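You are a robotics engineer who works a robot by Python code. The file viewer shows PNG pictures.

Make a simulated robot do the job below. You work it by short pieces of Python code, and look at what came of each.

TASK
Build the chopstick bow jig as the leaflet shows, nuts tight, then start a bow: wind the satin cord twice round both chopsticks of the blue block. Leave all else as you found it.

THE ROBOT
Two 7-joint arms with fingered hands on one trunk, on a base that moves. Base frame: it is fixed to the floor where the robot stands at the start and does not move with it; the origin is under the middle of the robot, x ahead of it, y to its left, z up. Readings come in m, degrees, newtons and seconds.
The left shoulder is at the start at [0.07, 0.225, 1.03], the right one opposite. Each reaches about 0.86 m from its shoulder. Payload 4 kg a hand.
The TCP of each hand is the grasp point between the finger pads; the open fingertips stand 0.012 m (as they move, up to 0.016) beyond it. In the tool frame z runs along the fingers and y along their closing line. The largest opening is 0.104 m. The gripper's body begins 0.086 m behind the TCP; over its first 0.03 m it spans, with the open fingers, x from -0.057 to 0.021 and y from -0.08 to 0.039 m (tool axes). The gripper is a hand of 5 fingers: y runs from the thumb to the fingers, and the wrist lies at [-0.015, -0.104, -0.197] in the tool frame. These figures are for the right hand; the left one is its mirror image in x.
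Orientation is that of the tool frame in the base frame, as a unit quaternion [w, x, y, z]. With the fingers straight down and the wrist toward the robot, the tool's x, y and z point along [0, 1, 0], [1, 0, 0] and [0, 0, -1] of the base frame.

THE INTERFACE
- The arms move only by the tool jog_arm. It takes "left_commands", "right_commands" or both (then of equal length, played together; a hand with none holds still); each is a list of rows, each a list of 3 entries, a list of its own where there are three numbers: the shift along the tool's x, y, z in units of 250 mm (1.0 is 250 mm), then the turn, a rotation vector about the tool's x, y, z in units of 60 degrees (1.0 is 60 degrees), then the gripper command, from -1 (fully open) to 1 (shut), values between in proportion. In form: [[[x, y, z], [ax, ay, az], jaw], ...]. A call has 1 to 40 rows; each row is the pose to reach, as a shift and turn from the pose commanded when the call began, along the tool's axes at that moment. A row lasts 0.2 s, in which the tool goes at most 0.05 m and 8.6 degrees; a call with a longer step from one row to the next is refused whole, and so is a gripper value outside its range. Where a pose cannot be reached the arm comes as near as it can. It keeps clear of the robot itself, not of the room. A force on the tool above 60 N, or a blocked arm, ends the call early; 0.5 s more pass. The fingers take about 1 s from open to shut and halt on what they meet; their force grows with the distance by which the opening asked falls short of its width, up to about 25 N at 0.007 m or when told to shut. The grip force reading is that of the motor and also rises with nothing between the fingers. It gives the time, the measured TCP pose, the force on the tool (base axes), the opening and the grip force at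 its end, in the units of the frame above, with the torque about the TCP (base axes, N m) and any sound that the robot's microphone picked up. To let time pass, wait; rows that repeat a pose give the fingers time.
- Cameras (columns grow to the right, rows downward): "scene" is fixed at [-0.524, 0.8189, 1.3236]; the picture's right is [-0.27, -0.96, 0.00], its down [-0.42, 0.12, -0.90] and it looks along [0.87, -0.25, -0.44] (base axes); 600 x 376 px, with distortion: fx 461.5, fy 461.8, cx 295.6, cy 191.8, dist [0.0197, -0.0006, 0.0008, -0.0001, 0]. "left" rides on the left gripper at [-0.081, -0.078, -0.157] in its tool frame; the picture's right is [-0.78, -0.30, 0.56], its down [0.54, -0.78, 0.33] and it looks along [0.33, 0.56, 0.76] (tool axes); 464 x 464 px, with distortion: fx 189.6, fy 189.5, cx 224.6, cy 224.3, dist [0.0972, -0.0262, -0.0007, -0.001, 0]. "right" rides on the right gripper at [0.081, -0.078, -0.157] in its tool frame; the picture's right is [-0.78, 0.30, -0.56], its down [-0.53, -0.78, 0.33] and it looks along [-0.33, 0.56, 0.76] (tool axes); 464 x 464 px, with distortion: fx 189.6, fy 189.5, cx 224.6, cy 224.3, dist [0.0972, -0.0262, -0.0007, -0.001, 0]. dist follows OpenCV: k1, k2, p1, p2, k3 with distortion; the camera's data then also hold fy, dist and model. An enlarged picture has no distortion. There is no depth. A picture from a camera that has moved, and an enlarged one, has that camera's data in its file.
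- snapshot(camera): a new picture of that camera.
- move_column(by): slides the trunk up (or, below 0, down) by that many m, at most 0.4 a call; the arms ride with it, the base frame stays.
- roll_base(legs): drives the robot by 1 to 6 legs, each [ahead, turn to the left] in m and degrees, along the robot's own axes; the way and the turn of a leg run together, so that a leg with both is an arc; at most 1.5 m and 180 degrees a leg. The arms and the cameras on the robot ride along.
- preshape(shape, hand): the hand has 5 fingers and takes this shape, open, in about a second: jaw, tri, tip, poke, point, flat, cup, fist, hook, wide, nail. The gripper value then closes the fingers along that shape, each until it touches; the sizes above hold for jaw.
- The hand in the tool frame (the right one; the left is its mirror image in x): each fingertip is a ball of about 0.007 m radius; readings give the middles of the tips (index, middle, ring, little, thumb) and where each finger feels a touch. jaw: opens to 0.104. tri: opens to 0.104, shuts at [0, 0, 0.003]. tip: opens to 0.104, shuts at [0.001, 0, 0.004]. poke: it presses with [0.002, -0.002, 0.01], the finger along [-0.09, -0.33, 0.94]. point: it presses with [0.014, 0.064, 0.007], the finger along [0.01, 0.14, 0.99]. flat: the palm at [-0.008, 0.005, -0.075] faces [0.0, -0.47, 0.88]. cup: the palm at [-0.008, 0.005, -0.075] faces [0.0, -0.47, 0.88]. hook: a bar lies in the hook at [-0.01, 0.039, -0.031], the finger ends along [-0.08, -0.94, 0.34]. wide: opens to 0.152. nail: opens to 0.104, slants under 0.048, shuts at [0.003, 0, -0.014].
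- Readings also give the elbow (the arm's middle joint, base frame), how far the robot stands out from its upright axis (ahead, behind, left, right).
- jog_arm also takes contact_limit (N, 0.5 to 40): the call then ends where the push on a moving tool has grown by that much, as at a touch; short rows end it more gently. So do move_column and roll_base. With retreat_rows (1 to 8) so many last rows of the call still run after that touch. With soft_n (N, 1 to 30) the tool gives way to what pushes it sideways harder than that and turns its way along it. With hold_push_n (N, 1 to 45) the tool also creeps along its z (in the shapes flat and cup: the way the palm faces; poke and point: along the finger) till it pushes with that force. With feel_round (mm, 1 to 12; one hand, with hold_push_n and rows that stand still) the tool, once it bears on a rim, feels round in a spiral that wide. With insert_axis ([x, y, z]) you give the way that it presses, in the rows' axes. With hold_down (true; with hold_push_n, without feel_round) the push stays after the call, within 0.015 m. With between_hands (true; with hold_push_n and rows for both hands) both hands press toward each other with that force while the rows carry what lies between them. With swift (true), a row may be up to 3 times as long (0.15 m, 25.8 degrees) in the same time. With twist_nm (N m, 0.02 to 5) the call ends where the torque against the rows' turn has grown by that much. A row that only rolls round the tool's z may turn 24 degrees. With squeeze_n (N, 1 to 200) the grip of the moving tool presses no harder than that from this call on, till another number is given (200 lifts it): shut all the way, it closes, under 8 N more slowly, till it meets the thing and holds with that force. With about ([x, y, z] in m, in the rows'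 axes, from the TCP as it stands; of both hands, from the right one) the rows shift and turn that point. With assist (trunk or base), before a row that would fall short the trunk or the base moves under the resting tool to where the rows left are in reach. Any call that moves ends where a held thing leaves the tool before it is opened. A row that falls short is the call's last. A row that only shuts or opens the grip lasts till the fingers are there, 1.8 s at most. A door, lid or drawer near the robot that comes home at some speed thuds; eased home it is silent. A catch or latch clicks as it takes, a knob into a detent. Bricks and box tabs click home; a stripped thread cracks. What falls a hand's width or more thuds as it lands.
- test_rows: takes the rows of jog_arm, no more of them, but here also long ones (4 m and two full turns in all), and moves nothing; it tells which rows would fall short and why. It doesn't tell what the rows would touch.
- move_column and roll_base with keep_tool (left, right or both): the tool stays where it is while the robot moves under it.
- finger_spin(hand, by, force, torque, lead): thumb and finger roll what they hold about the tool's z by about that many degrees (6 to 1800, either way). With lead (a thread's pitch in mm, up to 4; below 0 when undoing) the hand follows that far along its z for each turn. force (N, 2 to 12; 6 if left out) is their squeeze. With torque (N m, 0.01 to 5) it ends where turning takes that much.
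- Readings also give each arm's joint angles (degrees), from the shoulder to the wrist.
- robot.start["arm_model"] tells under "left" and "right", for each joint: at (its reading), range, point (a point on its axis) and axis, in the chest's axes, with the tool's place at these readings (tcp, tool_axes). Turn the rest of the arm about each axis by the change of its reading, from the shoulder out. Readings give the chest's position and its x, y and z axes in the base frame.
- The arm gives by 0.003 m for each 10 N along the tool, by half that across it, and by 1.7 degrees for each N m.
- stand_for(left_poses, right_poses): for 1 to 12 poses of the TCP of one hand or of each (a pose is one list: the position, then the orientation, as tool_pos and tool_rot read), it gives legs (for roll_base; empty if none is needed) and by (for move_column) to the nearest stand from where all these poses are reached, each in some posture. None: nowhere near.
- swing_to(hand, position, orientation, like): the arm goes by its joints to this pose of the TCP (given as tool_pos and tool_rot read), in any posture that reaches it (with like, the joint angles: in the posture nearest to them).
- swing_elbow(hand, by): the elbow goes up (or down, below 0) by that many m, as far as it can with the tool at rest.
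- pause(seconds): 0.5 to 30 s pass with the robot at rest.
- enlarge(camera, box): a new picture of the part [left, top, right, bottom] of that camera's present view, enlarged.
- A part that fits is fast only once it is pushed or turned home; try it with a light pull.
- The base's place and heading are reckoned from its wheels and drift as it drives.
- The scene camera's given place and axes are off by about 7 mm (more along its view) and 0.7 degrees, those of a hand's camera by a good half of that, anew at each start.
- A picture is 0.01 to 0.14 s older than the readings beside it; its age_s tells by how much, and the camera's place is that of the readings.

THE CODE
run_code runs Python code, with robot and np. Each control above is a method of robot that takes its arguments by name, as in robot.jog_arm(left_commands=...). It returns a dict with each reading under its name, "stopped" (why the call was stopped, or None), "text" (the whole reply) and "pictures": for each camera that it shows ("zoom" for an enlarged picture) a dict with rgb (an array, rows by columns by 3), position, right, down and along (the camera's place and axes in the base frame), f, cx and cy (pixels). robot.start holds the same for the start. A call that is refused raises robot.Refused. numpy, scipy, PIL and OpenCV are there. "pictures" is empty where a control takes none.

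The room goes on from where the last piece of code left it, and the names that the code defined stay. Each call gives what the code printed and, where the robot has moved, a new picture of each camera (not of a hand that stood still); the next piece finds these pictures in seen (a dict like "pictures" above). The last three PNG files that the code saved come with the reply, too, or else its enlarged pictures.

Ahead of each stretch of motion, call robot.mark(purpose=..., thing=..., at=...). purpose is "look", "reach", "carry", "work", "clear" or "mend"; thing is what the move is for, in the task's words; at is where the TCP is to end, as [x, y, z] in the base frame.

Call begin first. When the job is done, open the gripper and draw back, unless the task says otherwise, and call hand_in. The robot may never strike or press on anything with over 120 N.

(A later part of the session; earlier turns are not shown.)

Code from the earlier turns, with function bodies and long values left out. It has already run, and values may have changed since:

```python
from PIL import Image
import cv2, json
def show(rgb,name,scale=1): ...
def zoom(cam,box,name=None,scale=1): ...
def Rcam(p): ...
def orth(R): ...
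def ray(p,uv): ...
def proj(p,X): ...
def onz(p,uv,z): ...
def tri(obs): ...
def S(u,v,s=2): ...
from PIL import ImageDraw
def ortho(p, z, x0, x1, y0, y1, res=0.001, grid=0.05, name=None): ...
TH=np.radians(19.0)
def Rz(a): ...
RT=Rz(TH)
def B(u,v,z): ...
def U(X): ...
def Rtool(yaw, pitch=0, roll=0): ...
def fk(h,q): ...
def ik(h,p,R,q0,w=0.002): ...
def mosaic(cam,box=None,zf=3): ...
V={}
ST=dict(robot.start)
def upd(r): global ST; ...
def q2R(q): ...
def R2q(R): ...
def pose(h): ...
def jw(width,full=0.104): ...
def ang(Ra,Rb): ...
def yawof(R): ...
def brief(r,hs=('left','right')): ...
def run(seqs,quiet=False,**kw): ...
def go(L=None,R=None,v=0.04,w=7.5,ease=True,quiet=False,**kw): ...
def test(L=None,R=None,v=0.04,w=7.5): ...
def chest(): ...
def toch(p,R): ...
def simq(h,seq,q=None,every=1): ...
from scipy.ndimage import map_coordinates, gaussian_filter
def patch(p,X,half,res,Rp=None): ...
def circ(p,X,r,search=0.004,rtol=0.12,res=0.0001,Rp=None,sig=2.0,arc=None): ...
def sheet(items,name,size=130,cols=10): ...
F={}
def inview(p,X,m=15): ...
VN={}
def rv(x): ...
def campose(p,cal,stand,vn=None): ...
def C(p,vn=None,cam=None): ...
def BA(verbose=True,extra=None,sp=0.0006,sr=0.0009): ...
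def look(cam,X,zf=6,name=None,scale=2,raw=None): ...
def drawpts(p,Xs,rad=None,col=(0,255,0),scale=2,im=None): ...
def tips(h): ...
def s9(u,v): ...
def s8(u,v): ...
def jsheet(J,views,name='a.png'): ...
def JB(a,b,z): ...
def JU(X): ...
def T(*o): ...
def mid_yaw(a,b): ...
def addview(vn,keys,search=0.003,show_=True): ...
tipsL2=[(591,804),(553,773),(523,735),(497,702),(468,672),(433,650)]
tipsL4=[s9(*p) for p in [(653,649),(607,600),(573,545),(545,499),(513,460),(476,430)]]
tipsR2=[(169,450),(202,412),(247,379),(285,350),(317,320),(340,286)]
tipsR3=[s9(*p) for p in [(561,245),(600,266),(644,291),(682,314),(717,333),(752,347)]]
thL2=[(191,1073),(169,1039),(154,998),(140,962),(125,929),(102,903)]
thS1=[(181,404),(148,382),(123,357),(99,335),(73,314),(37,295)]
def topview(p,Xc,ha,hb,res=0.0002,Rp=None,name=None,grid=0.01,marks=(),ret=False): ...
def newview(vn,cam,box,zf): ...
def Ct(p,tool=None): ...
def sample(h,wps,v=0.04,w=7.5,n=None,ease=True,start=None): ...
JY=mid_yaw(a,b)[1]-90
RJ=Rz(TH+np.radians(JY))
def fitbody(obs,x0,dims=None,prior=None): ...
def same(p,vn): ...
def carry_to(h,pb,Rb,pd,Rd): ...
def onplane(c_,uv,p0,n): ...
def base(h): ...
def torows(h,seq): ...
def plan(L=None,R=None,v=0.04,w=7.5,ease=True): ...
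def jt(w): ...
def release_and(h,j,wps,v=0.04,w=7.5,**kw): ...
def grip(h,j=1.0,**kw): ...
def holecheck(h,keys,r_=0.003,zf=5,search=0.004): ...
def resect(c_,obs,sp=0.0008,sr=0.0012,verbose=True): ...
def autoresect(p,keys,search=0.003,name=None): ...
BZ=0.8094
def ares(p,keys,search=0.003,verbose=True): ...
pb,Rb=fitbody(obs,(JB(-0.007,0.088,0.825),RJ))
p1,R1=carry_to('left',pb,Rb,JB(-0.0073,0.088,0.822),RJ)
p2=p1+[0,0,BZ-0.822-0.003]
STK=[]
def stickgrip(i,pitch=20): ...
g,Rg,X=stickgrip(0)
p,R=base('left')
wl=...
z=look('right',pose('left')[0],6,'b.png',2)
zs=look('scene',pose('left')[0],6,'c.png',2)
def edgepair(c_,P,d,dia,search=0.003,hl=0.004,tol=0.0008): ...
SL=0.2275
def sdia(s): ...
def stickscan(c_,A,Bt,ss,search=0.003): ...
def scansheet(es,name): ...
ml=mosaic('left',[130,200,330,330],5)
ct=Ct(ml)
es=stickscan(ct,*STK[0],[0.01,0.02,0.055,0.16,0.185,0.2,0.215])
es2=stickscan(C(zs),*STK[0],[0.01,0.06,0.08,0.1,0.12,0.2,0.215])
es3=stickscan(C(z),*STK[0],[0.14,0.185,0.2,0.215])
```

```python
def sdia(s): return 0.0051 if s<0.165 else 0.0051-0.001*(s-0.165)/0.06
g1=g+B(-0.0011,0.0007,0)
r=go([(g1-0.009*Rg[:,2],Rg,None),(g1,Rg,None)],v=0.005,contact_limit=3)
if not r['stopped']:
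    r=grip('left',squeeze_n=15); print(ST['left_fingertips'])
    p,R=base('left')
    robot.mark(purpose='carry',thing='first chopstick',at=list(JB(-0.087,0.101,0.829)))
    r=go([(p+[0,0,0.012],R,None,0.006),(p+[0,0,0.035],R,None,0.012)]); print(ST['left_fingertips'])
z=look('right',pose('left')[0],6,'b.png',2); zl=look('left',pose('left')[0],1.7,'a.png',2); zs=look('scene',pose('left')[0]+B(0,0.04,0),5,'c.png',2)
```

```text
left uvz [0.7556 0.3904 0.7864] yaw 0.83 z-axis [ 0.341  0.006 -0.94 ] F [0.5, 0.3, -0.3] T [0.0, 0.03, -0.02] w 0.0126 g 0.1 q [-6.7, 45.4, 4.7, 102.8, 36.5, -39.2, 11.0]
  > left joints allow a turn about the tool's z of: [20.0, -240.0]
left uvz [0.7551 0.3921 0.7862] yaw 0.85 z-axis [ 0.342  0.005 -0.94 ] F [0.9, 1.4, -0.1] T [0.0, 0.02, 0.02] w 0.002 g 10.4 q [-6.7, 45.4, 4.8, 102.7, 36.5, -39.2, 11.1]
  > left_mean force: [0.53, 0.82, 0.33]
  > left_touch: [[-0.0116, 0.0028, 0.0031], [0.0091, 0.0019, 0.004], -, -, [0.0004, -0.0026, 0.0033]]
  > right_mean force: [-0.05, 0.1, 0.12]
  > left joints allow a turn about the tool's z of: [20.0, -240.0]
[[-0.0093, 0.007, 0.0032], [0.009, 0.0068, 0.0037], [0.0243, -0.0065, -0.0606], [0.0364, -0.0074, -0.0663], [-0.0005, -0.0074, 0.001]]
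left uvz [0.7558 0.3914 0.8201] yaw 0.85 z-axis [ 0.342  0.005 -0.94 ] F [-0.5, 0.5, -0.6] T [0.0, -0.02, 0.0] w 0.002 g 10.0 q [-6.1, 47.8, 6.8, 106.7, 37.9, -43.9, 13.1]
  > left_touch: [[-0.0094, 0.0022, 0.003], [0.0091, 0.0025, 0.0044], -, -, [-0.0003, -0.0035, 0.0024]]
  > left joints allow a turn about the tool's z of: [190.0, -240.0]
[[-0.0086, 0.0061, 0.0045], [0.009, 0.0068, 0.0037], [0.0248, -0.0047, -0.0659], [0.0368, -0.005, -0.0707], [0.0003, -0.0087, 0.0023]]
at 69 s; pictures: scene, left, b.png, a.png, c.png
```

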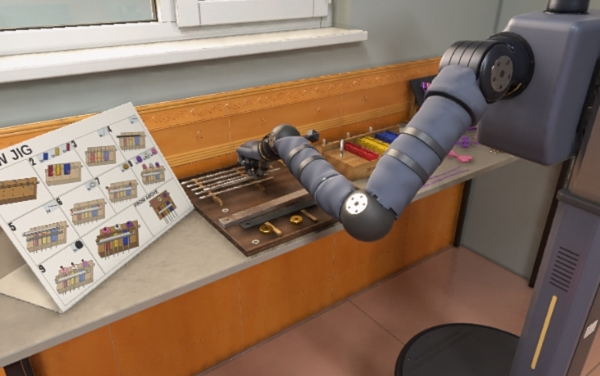

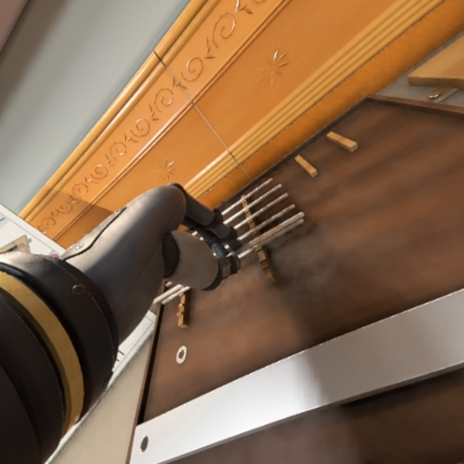

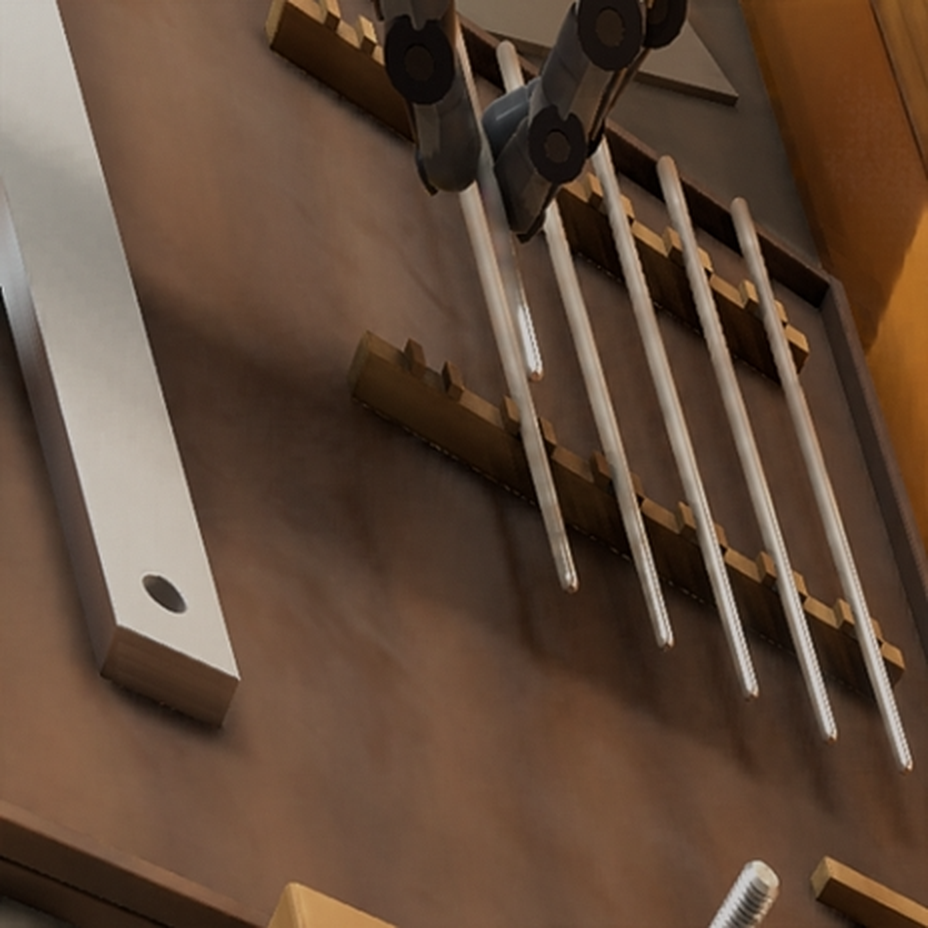

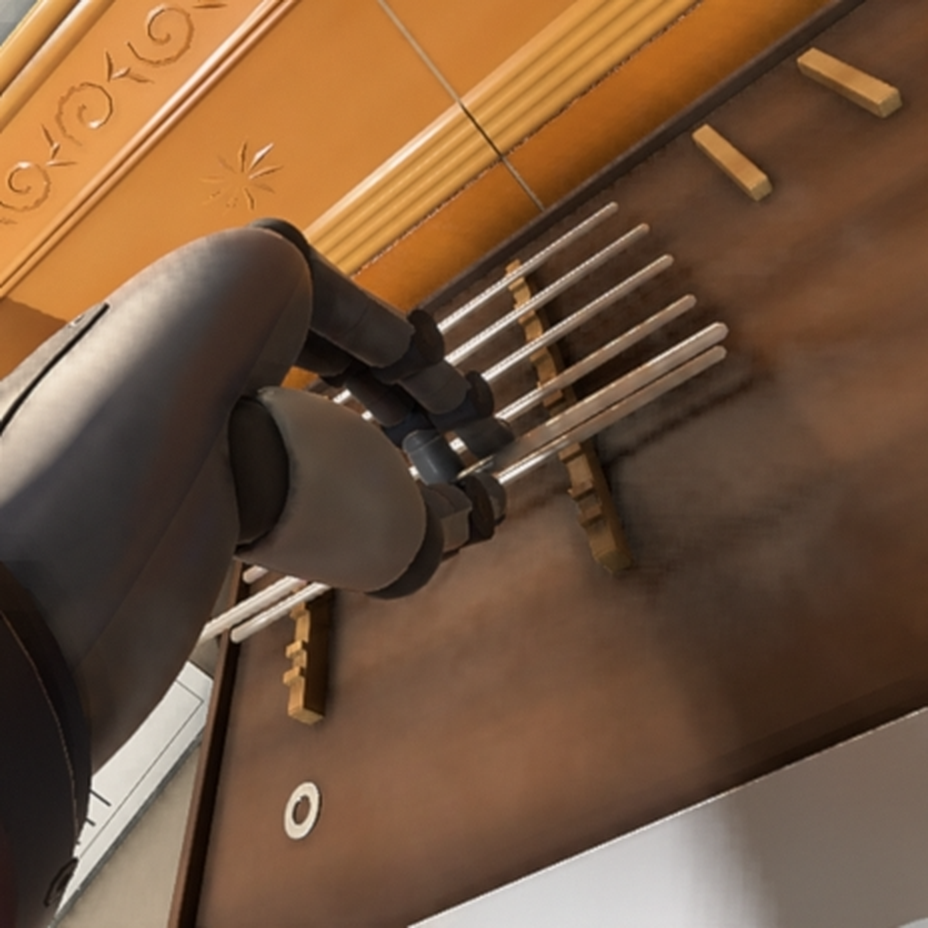

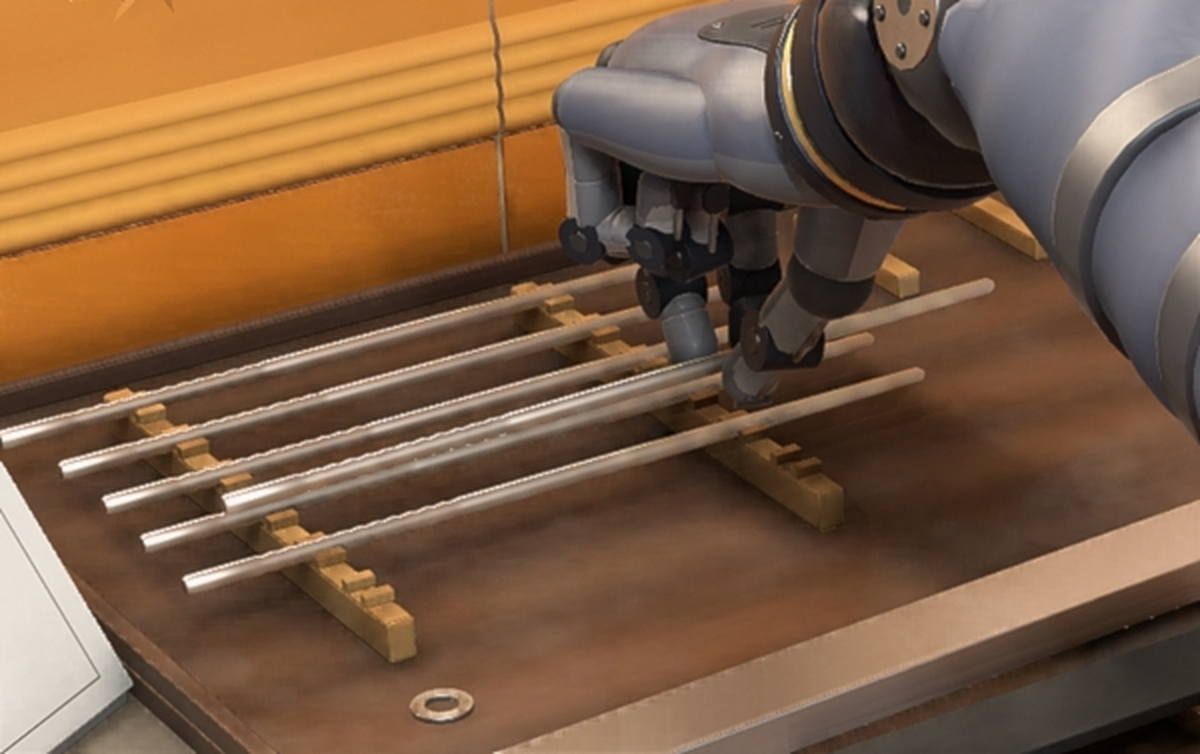

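```python
p,R=pose('left'); cL,cR,cS=Ct(zl),C(z),C(zs)
tip,e=tri([(cL,S(723,330)),(cR,S(536,376)),(cS,S(992,286))]); print(R.T@(tip-p),e)
o_,d_=ray(cS,S(225,501)); ts=np.linspace(0.8,1.8,10001); Pp=o_+ts[:,None]*d_
uvl=proj(cL,Pp); o2,d2=ray(cL,S(205,636)); o3,d3=ray(cL,S(700,342)); nn=np.cross(d2,d3); nn/=np.linalg.norm(nn)
th=o_+d_*((o2-o_)@nn)/(d_@nn); print(R.T@(th-p),np.linalg.norm(th-tip),U(th),U(tip))
```

```text
[-0.0797 -0.0021  0.0002] [np.float64(0.001257558664357058), np.float64(0.001311622302462061), np.float64(0.0008118886078542204)]
[ 0.1498 -0.0017  0.0014] 0.22954264313376452 [0.7525 0.5411 0.8181] [0.7551 0.3116 0.8192]
at 69 s; pictures: none, as the robot has not moved
```

```python
GRV=[-0.0778-0.025,-0.0778+0.025,0.012-0.018,0.012+0.018,0.088-0.013,0.088+0.013]
RS=Rtool(JY-90,20)
def stick_carry(i,sth,inhand=(-0.0017,0.0015)):
    p,R=base('left')
    hov=JB(0.055-sth,GRV[i],0.832)-RS[:,1]*inhand[0]-RS[:,2]*inhand[1]
    u0=U(p)[0]
    wl=[]
    if p[2]<0.80: wl+=[(p+[0,0,0.012],R,None,0.007),(p+[0,0,0.035],R,None,0.015)]
    wl+=[(B(min(u0,0.76+(u0-0.76)*0.35),0.355,0.87),Rtool(-10,20),None),(B(0.69,0.22,0.893),Rtool(-50,20),None)]
    if GRV[i]<0.05: wl+=[(JB(-0.096,0.11,0.893),Rtool(-80,20),None)]
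    wl+=[(hov+RJ@[-0.003,0.012,0.05],RS,None),(hov+RJ@[-0.002,0,0.022],RS,None,0.025),(hov,RS,None,0.012)]
    return wl,hov
wl,hov=stick_carry(0,0.1495); test(wl)
robot.mark(purpose='carry',thing='first chopstick',at=list(hov+[0,0,-0.008]))
r=go(wl)
z=look('right',JB(-0.04,GRV[0],0.83),2.6,'b.png',2); zl=look('left',JB(-0.075,GRV[0],0.83),2,'a.png',2)
```

```text
21 rows: every row is in reach
left fingertips at the last pose, as now bent (base frame): [[0.665, 0.058, 0.833], [0.682, 0.063, 0.833], [0.685, 0.102, 0.894], [0.696, 0.107, 0.898], [0.668, 0.075, 0.829]]
left uvz [ 0.6564 -0.1542  0.8345] yaw -88.81 z-axis [ 0.011 -0.34  -0.94 ] F [0.4, -0.3, 0.6] T [0.01, -0.06, -0.01] w 0.0026 g 11.2 q [36.6, 14.1, -50.8, 97.5, 70.0, -60.9, -36.4]
  > left_touch: [[-0.0073, 0.0016, 0.003], [0.0076, 0.0028, 0.0053], -, -, [-0.0002, -0.0042, 0.0039]]
  > left joints allow a turn about the tool's z of: [160.0, -80.0]
at 74 s; pictures: scene, left, b.png, a.png
```

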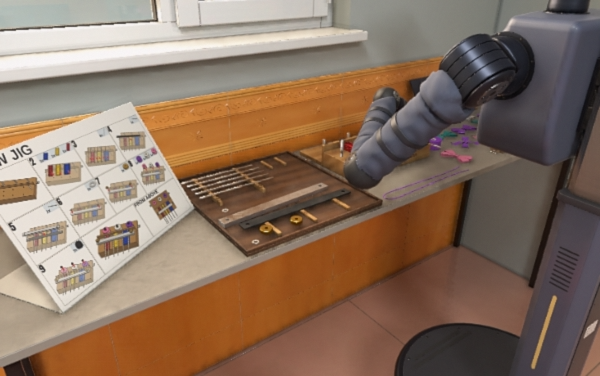

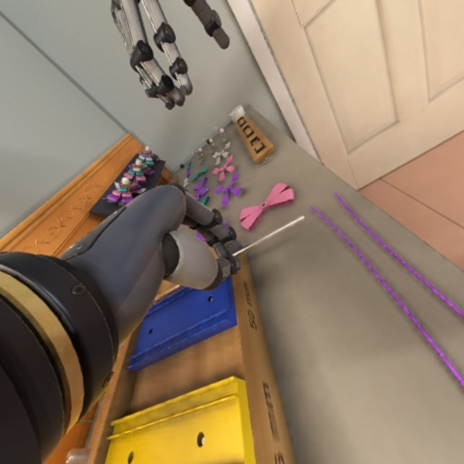

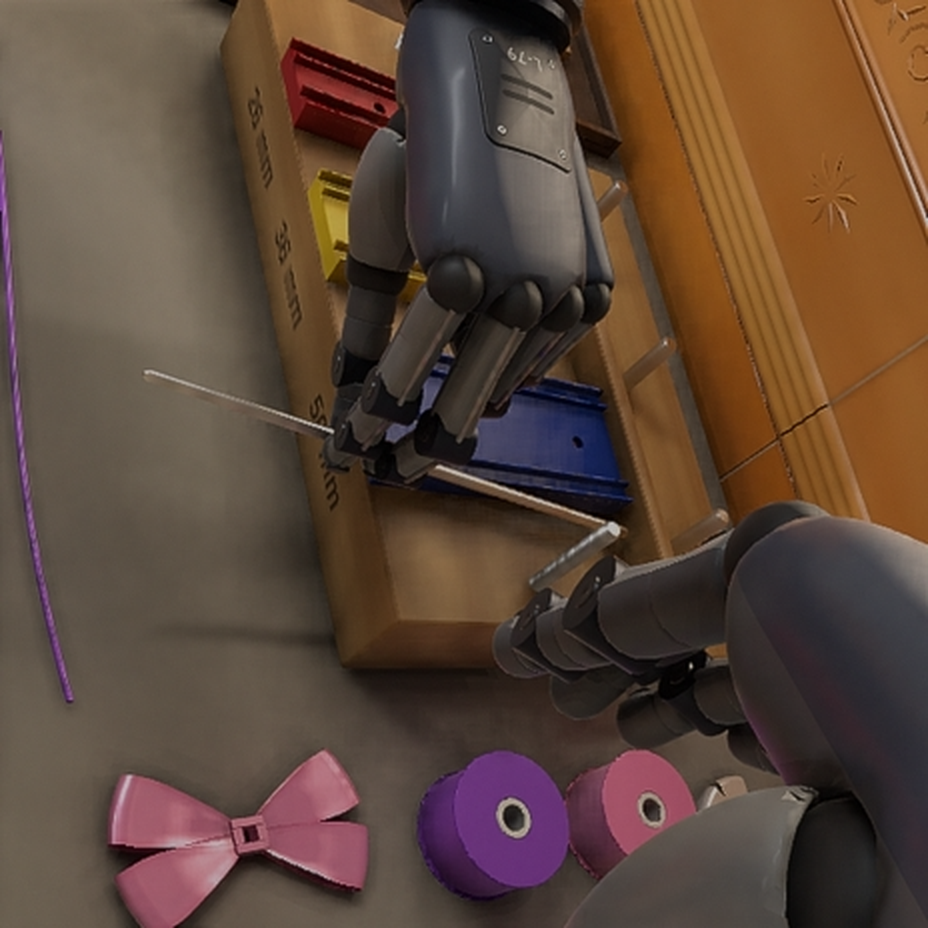

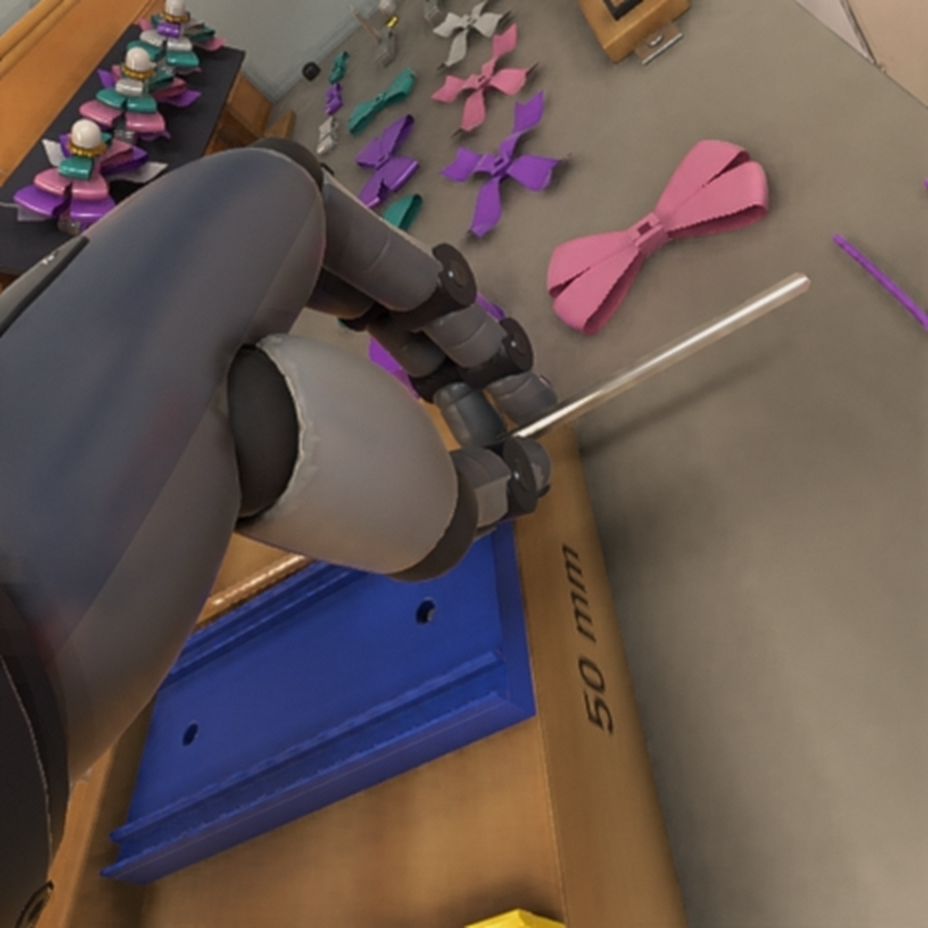

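```python
zz=look('right',JB(-0.007,-0.03,0.82),4); 
for k,a_ in (('bJF',-0.0523),('bJB',0.0377)): F[k]=[JB(a_,-0.0778,0.82),0.003]
crr=ares(z,['bJB','studR','purple']); cl=ares(zl,['bJF','bJB'])
def planeof(c_,uv1,uv2):
    o,d1=ray(c_,uv1); _,d2=ray(c_,uv2); n=np.cross(d1,d2); return o,n/np.linalg.norm(n)
tip,e=tri([(cl,S(806,282)),(crr,S(146,375))]); print(JU(tip),e)
o1,n1=planeof(cl,S(800,285),S(250,585)); o2,n2=planeof(crr,S(150,376),S(590,521)); d=np.cross(n1,n2); d/=np.linalg.norm(d); d*=np.sign(d@RJ[:,0])
print(JU(tip+d*0.229),np.degrees(RJ.T@d)); p,R=pose('left'); print(R.T@(tip-p),R.T@(tip+d*0.229-p))
print(ST['left_fingertips'])
z6=look('right',JB(0.03,GRV[0],0.825),6,'b.png',2)
```

```text
resect shift [0.1  0.08 0.02] [0.   0.01 0.04] res [-0.32 -0.18  0.2   0.29  0.09 -0.09]
resect shift [-0.77  1.59 -0.02] [0.02 0.01 0.06] res [ 0.18 -0.23 -0.14  0.33]
[-0.1694 -0.0935  0.8356] [np.float64(2.357642437718727e-05), np.float64(2.3576424377360065e-05)]
[ 0.057  -0.1225  0.8175] [56.6525 -7.2686 -4.524 ]
[-0.0769 -0.0098 -0.005 ] [0.1494 0.0113 0.0227]
[[-0.0078, 0.0047, 0.0024], [0.0082, 0.0072, 0.003], [0.0253, -0.0043, -0.0664], [0.037, -0.0055, -0.0703], [0.0004, -0.009, 0.0022]]
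at 74 s; pictures: b.png
```

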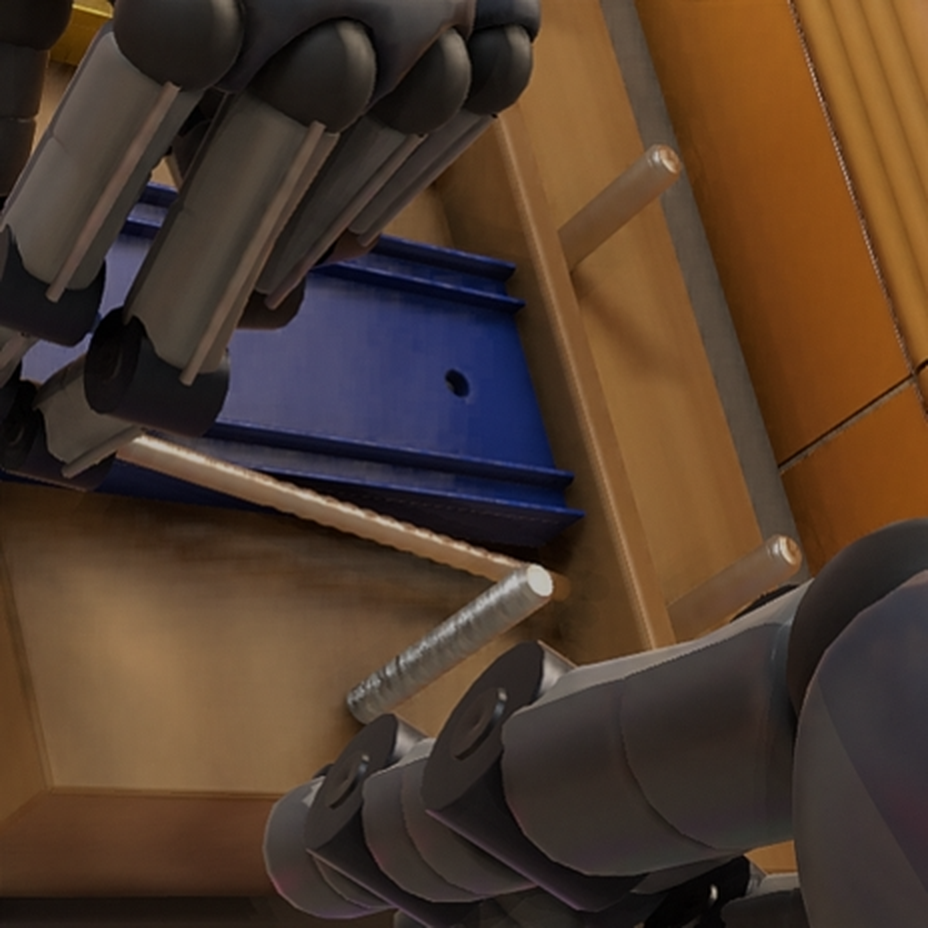

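```python
def Rfromdir(d):
    x=d/np.linalg.norm(d); y=np.cross([0,0,1.],x); y/=np.linalg.norm(y); return np.array([x,y,np.cross(x,y)]).T
thick=tip+d*0.229; Rs=Rfromdir(d)
p1,R1=carry_to('left',thick,Rs,JB(0.056,GRV[0],0.833),RJ)
pm,Rm=carry_to('left',thick,Rs,JB(0.055,-0.121,0.834),Rz(np.radians(-6.5))@RJ)
robot.mark(purpose='mend',thing='first chopstick',at=list(p1))
r=go([(pm,Rm,None),(p1,R1,None)],v=0.005,w=2.5); print(ST['left_fingertips'])
z=look('right',JB(-0.04,GRV[0],0.83),3,'b.png',2); zl=look('left',JB(-0.075,GRV[0],0.83),2,'a.png',2)
```

```text
left uvz [ 0.6551 -0.1541  0.8379] yaw -82.71 z-axis [ 0.129 -0.33  -0.935] F [-0.7, 0.3, 0.2] T [-0.01, -0.01, -0.06] w 0.0022 g 10.2 q [32.9, 15.2, -51.3, 105.0, 56.1, -57.4, -26.2]
  > left_touch: [[-0.0088, 0.0008, 0.0023], [0.0084, 0.0022, 0.0057], -, -, [-0.0002, -0.002, 0.0041]]
  > left joints allow a turn about the tool's z of: [180.0, -60.0]
[[-0.0083, 0.0051, 0.0039], [0.0082, 0.0072, 0.003], [0.0253, -0.0043, -0.0664], [0.037, -0.0055, -0.0703], [0.0009, -0.0097, 0.002]]
at 75 s; pictures: scene, left, b.png, a.png
```

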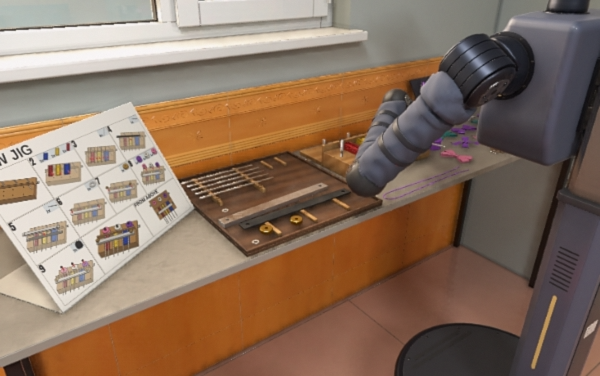

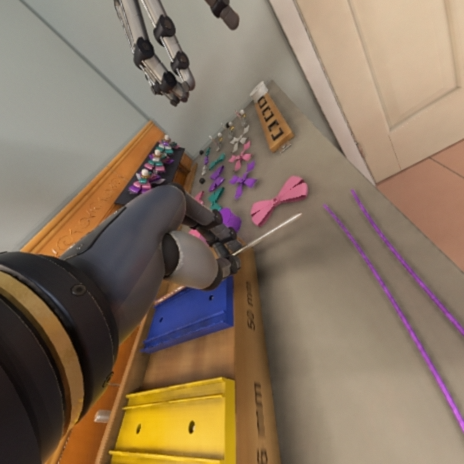

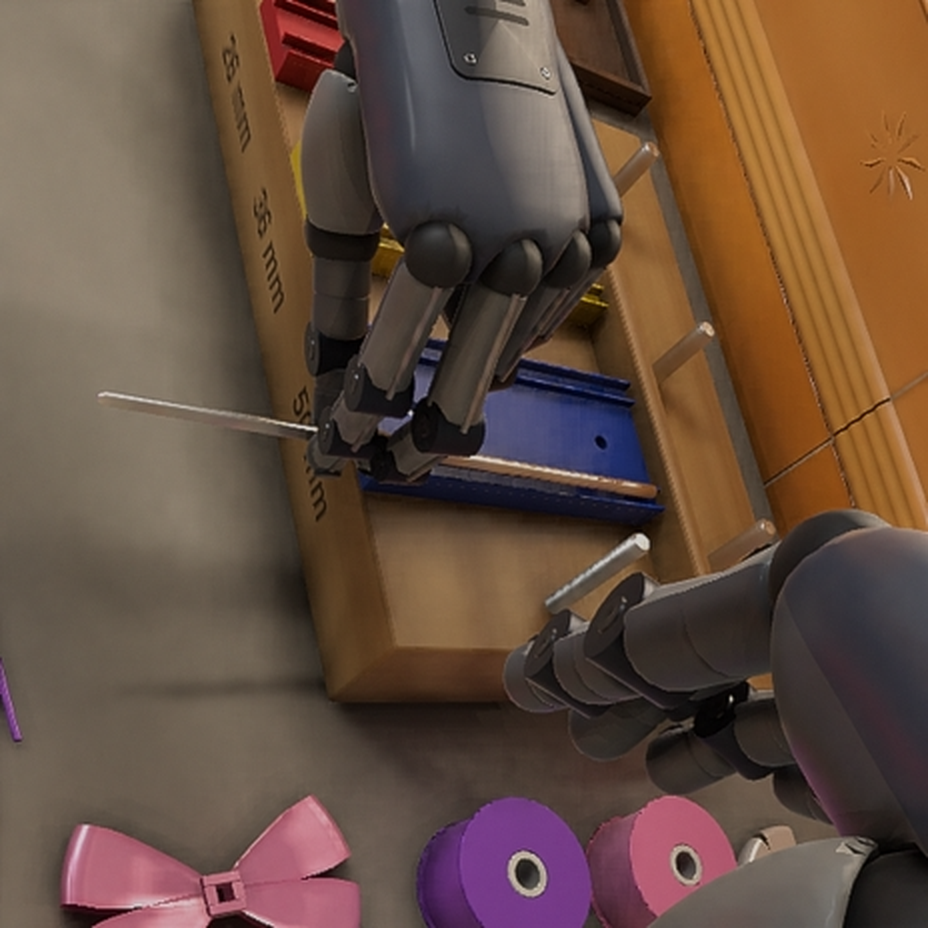

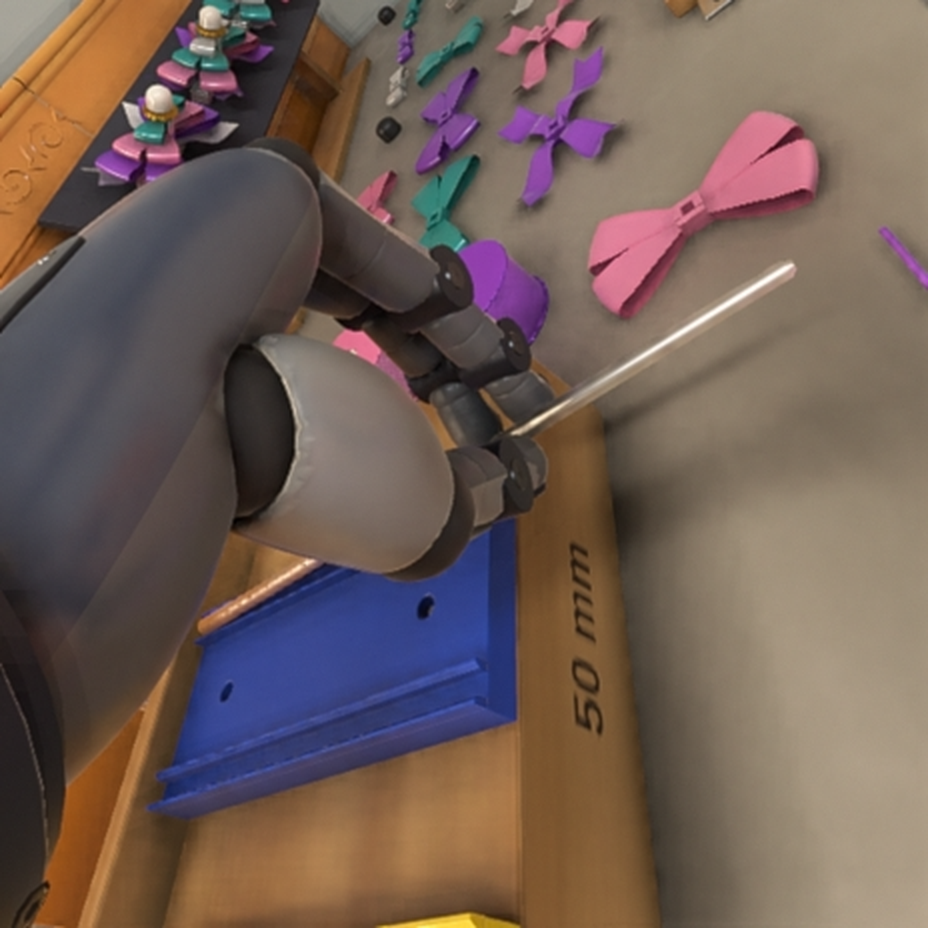

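```python
crr=ares(z,['bJB','studR','purple']); cl=ares(zl,['bJF','bJB'])
tip,e=tri([(cl,S(793,268)),(crr,S(100,397))]); thick,e2=tri([(cl,S(200,629)),(crr,S(655,492))]); print(JU(tip),JU(thick),np.linalg.norm(tip-thick),e,e2)
p,R=pose('left'); print(JU(p),R.T@(tip-p),R.T@(thick-p)); print([JU(t) for t in tips('left')])
```

```text
resect shift [-0.02  0.02  0.08] [0.   0.01 0.04] res [-0.28 -0.23  0.17  0.3   0.09 -0.05]
resect shift [-0.68  0.99  0.2 ] [ 0.02 -0.    0.06] res [ 0.23 -0.23 -0.22  0.29]
[-0.1725 -0.1049  0.8364] [ 0.0558 -0.1016  0.8251] 0.22856752260147842 [np.float64(0.00019651726333521906), np.float64(0.00019651726333517734)] [np.float64(4.924936765426074e-05), np.float64(4.9249367654320266e-05)]
[-0.0937 -0.1042  0.8379] [-0.078  -0.0077 -0.0079] [0.147  0.0081 0.0293]
[array([-0.1009, -0.1114,  0.8353]), array([-0.0845, -0.1108,  0.8382]), array([-0.0773, -0.0746,  0.9005]), array([-0.0663, -0.0706,  0.9047]), array([-0.0936, -0.0957,  0.8328])]
at 75 s; pictures: none, as the robot has not moved
```

```python
def stick_target(i,zt=0.8218,zg=0.8240,at=0.0597):
    A=JB(at,GRV[i],zt); G=JB(-0.088,GRV[i],zg); return A,Rfromdir(A-G)
A,Rd=stick_target(0)
p1,R1=carry_to('left',thick,Rfromdir(thick-tip),A,Rd)
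robot.mark(purpose='carry',thing='first chopstick',at=list(p1))
r=go([(p1,R1,None)],v=0.003,w=2.5,contact_limit=3)
z=look('right',JB(-0.04,GRV[0],0.83),3,'b.png',2); zl=look('left',JB(-0.075,GRV[0],0.83),2,'a.png',2)
```

```text
left uvz [ 0.6595 -0.1558  0.8288] yaw -84.34 z-axis [ 0.152 -0.338 -0.929] F [0.1, 0.0, 0.5] T [0.02, -0.01, -0.01] w 0.0016 g 10.7 q [32.2, 15.6, -51.9, 104.1, 56.4, -55.2, -29.5]
  > left_touch: [[-0.008, 0.0011, 0.0036], [0.0082, 0.0015, 0.0057], -, -, [-0.0005, -0.0031, 0.0046]]
  > left joints allow a turn about the tool's z of: [180.0, -60.0]
at 77 s; pictures: scene, left, b.png, a.png
```

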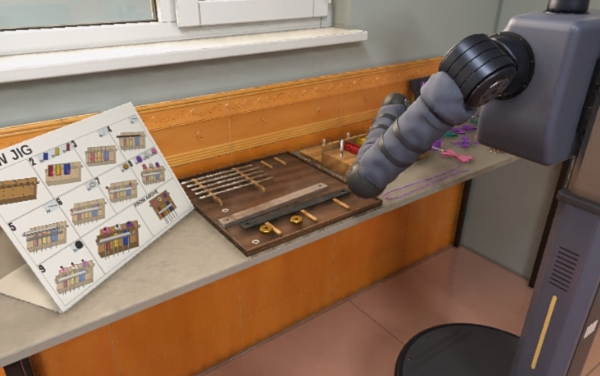

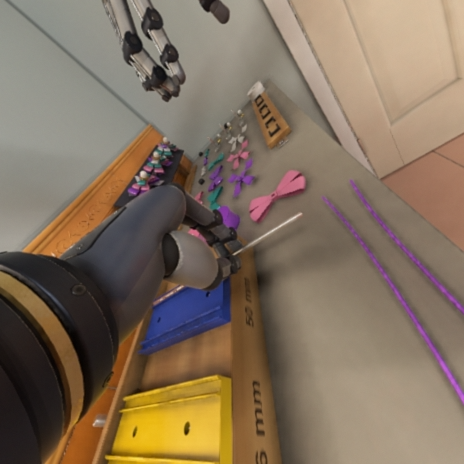

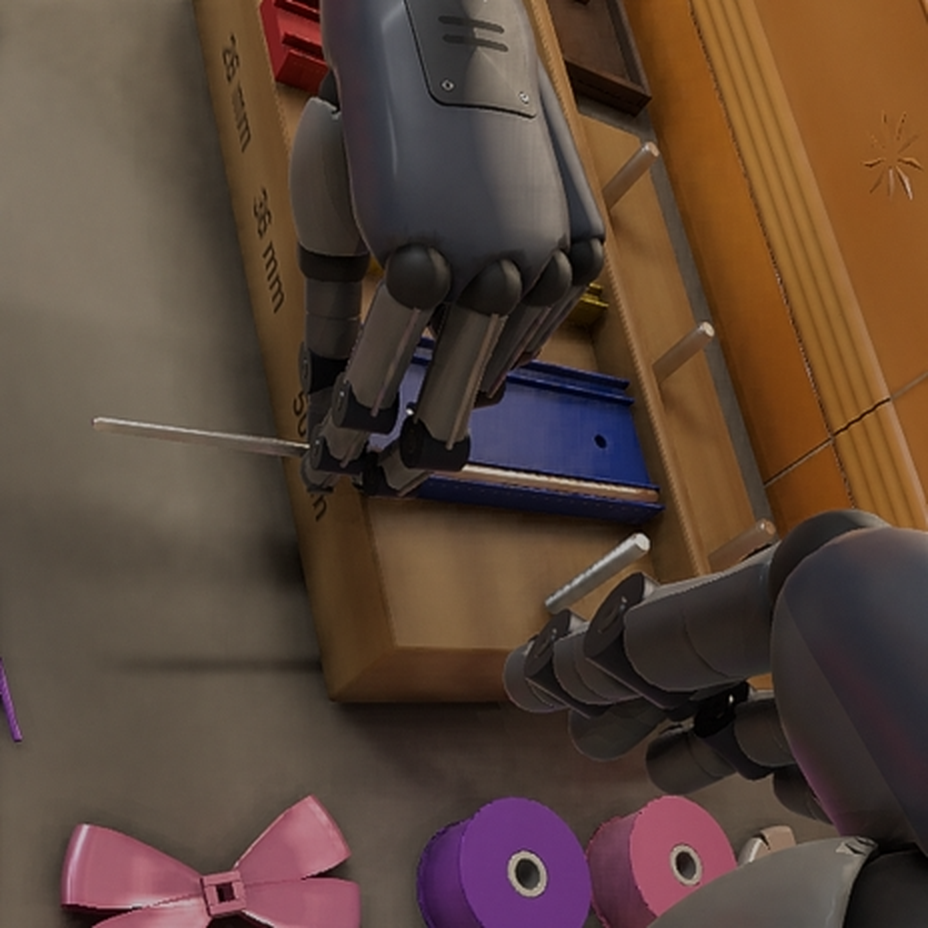

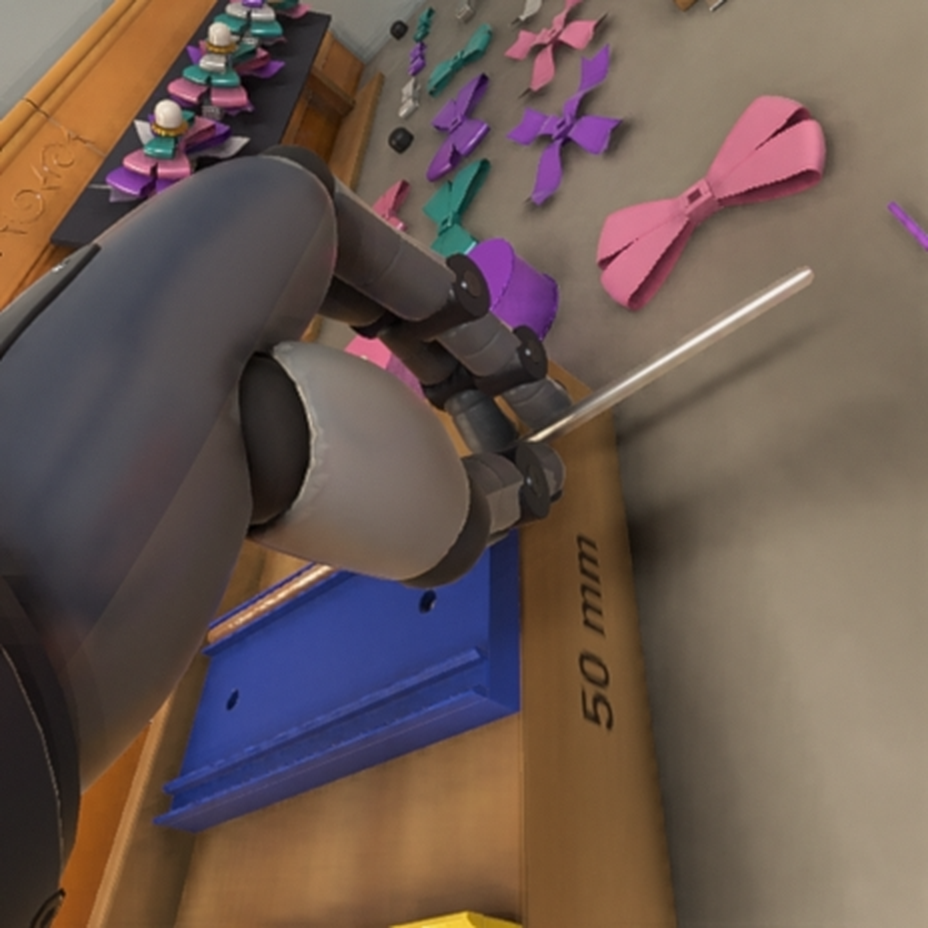

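```python
def to_stick(i,label):
    g,Rg,X=stickgrip(i); p,R=base('left')
    wl=[(p-0.018*R[:,2],R,None,0.01),(p-0.018*R[:,2]+[0,0,0.025],R,None,0.025)]
    if JU(p)[1]<0.04: wl+=[(JB(-0.09,0.10,0.885),Rtool(-62,20),None)]
    wl+=[(B(0.70,0.24,0.88),Rtool(-28,20),None),(g-0.055*Rg[:,2]+B(0,-0.012,0),Rg,None),(g-0.018*Rg[:,2],Rg,None,0.02)]
    robot.mark(purpose='reach',thing=label,at=list(g))
    return release_and('left',jw(0.0115),wl)
def stick_check(i):
    g,Rg,X=stickgrip(i); ml=mosaic('left',[130,200,330,330],5); ct=Ct(ml)
    es=stickscan(ct,*STK[i],[0.012,0.02,0.06,0.185,0.2,0.215]); print('t mm',[(int(e['st']*1e3),round(e['t']*1e3,1),round(e['w']*1e3,1)) for e in es],U(es[-1]['n']))
    topview(ct,np.r_[X[:2],0.7823],0.04,0.1,0.00015,Rz(TH+np.radians(1.1)),'a.png',marks=[(t-Rg[:,2]*((t[2]-0.7823)/Rg[2,2]),0.007) for t in np.array(tips('left'))[[0,1,4]]])
    return es
r=to_stick(1,'second chopstick'); print(ST['left_fingertips'])
es=stick_check(1)
z=look('right',JB(-0.04,GRV[0],0.83),3,'b.png',2)
```

```text
left uvz [0.7766 0.394  0.8055] yaw 1.12 z-axis [ 0.343  0.011 -0.939] F [0.3, -0.1, 1.1] T [0.04, 0.0, 0.01] w 0.0119 g 0.0 q [-1.5, 46.9, 2.4, 101.2, 37.2, -41.5, 12.0]
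  > left joints allow a turn about the tool's z of: [190.0, -230.0]
[[-0.0087, 0.0135, 0.004], [0.0078, 0.0119, 0.0036], [0.0252, -0.0073, -0.0551], [0.0361, -0.0083, -0.0617], [-0.0004, -0.0133, 0.0028]]
t mm [(12, np.float64(2.0), np.float64(4.6)), (20, np.float64(1.4), np.float64(4.4)), (60, np.float64(1.3), np.float64(5.0)), (185, np.float64(1.3), np.float64(4.1)), (200, np.float64(1.2), np.float64(3.8)), (215, np.float64(0.9), np.float64(4.2))] [0.7223 0.0165 0.6914]
at 82 s; pictures: scene, left, a.png, b.png
```

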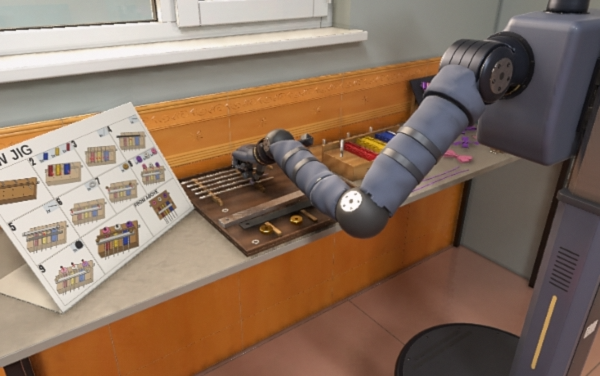

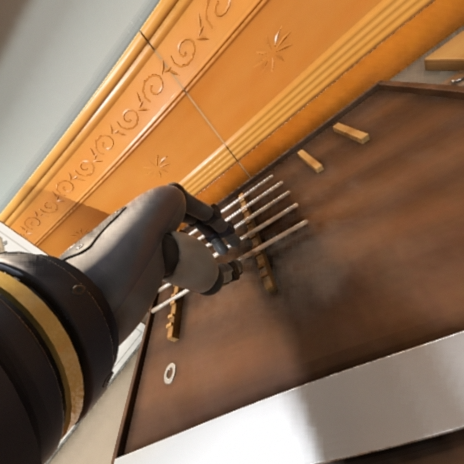

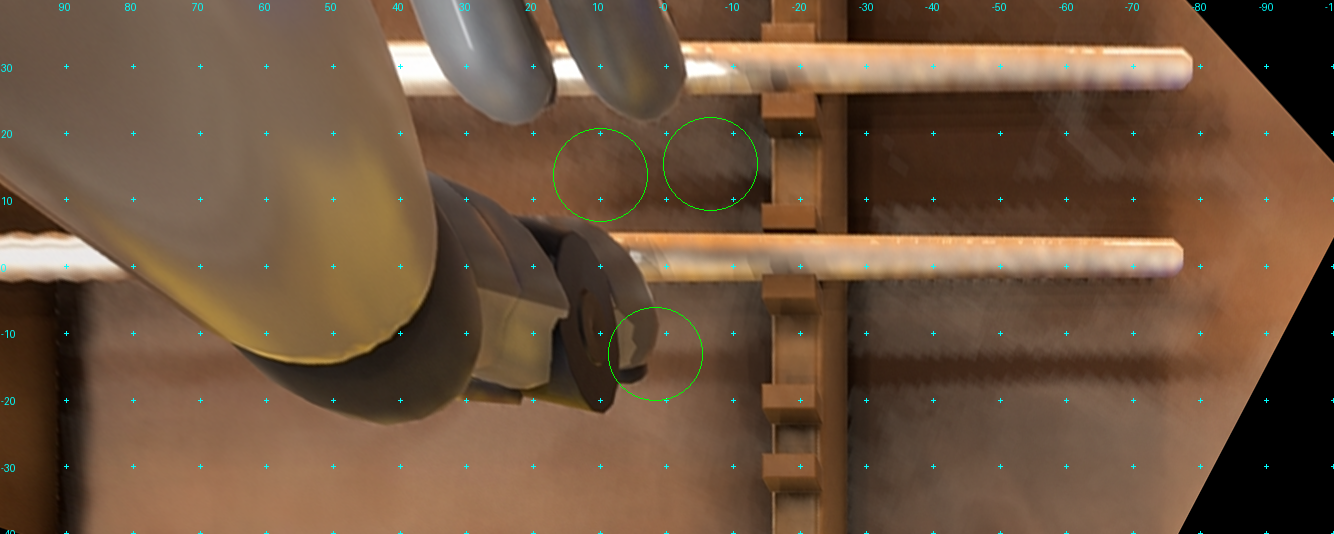

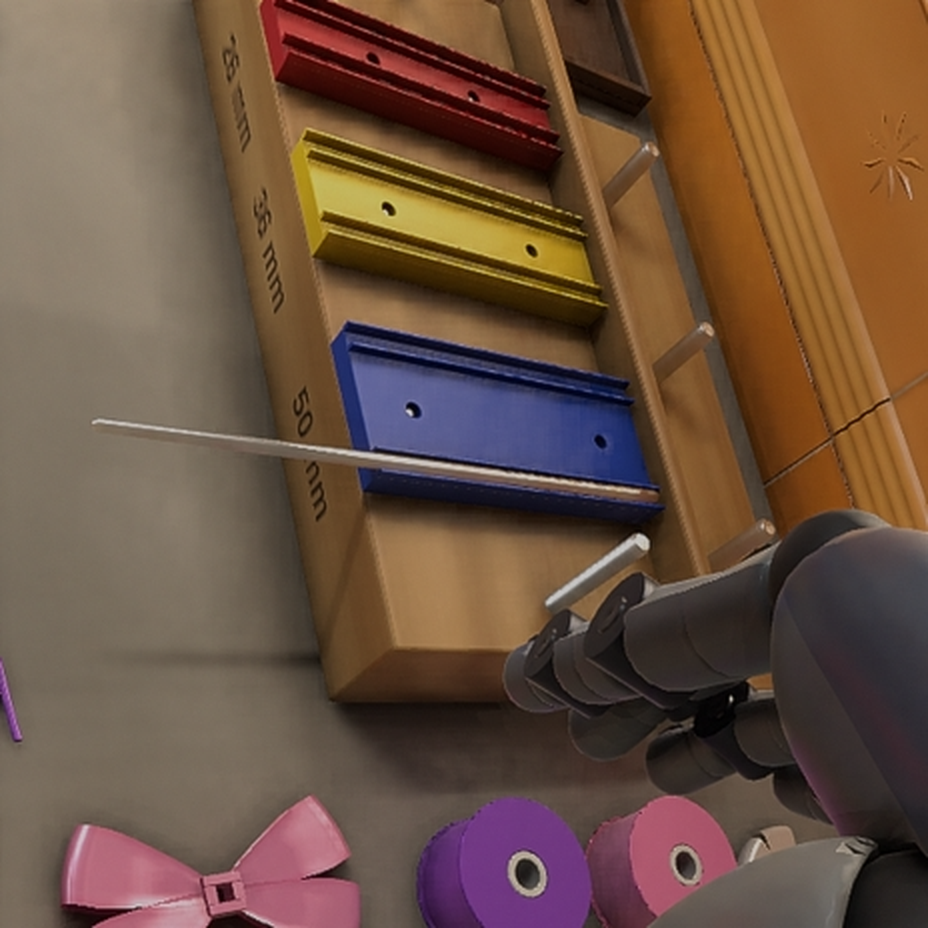

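```python
def stick_carry(i,sth,zh=0.842,tilt=2.0):
    p,R=base('left')
    Rh=rv(-RJ[:,1]*np.radians(tilt))@RS
    hov=JB(0.053-sth,GRV[i],zh)-Rh[:,1]*(-0.001)-Rh[:,2]*0.003
    u0=U(p)[0]
    wl=[(p+[0,0,0.012],R,None,0.008),(p+[0,0,0.04],R,None,0.02),(B(min(u0,0.76+(u0-0.76)*0.35),0.355,0.875),Rtool(-12,20),None),(B(0.69,0.22,0.898),Rtool(-50,20),None)]
    if GRV[i]<0.05: wl+=[(JB(-0.098,0.11,0.898),Rtool(-78,20),None)]
    wl+=[(hov+RJ@[-0.003,0.012,0.045 if GRV[i]<0.05 else 0.055],Rh,None),(hov+RJ@[-0.002,0,0.018],Rh,None,0.03),(hov,Rh,None,0.018)]
    return wl,hov
def stick_pick(i,es,dv,label,sq=6):
    g,Rg,X=stickgrip(i); t=np.median([e['t'] for e in es]); g1=g+es[-1]['n']*t+B(0,dv,0)
    r=go([(g1-0.009*Rg[:,2],Rg,None),(g1,Rg,None)],v=0.006,contact_limit=3)
    if r['stopped']: return r
    r=grip('left',squeeze_n=sq); print(ST['left_fingertips'])
    if not (0.001<ST['left_width']<0.007): print('bad width'); return r
    sth=np.linalg.norm(X-STK[i][0])+0.0015-dv
    wl,hov=stick_carry(i,sth)
    robot.mark(purpose='carry',thing=label,at=list(JB(0.06-sth,GRV[i],0.828)))
    r=go(wl,w=8.2); print(ST['left_fingertips'])
    return r
def stick_views(i):
    global z,zl
    z=look('right',JB(-0.055,GRV[i],0.835),3 if i<2 else 3.6,'b.png',2); zl=look('left',JB(-0.075,GRV[i],0.83),2,'a.png',2)
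r=stick_pick(1,es,0.0015,'second chopstick'); stick_views(1)
```

```text
left uvz [0.7841 0.3953 0.7853] yaw 1.07 z-axis [ 0.344  0.009 -0.939] F [-0.6, -0.3, -0.6] T [-0.02, -0.04, -0.01] w 0.0119 g 0.0 q [0.0, 45.5, 0.3, 97.5, 36.8, -38.8, 10.4]
  > left joints allow a turn about the tool's z of: [180.0, -230.0]
left uvz [0.7842 0.395  0.7852] yaw 1.07 z-axis [ 0.344  0.009 -0.939] F [0.6, -0.3, 0.0] T [-0.02, 0.04, 0.01] w 0.002 g 6.1 q [0.0, 45.4, 0.3, 97.5, 36.7, -38.9, 10.4]
  > left_mean force: [0.52, 0.33, 0.34]
  > left_touch: [[-0.0093, 0.0021, 0.0023], [0.0081, 0.0023, 0.0036], -, -, [0.0003, -0.0038, 0.0019]]
  > right_mean force: [-0.24, -0.21, 0.18]
  > left joints allow a turn about the tool's z of: [180.0, -230.0]
[[-0.009, 0.0065, 0.0039], [0.0077, 0.0067, 0.0038], [0.0251, -0.0072, -0.0578], [0.036, -0.0083, -0.0634], [0.0003, -0.01, 0.0036]]
left uvz [ 0.6509 -0.1033  0.8468] yaw -89.44 z-axis [ 0.035 -0.344 -0.938] F [-0.2, -0.2, 0.0] T [-0.01, 0.01, -0.02] w 0.0018 g 6.5 q [33.9, 21.7, -47.0, 105.1, 73.1, -62.3, -38.0]
  > left_touch: [[-0.0091, 0.0016, 0.0027], [0.01, 0.0028, 0.0034], -, -, [0.0001, -0.0042, 0.0026]]
  > left joints allow a turn about the tool's z of: [170.0, -100.0]
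[[-0.0089, 0.0055, 0.004], [0.0088, 0.0072, 0.0044], [0.0247, -0.0042, -0.0648], [0.0359, -0.0051, -0.0706], [0.0003, -0.009, 0.0031]]
at 89 s; pictures: scene, left, b.png, a.png
```

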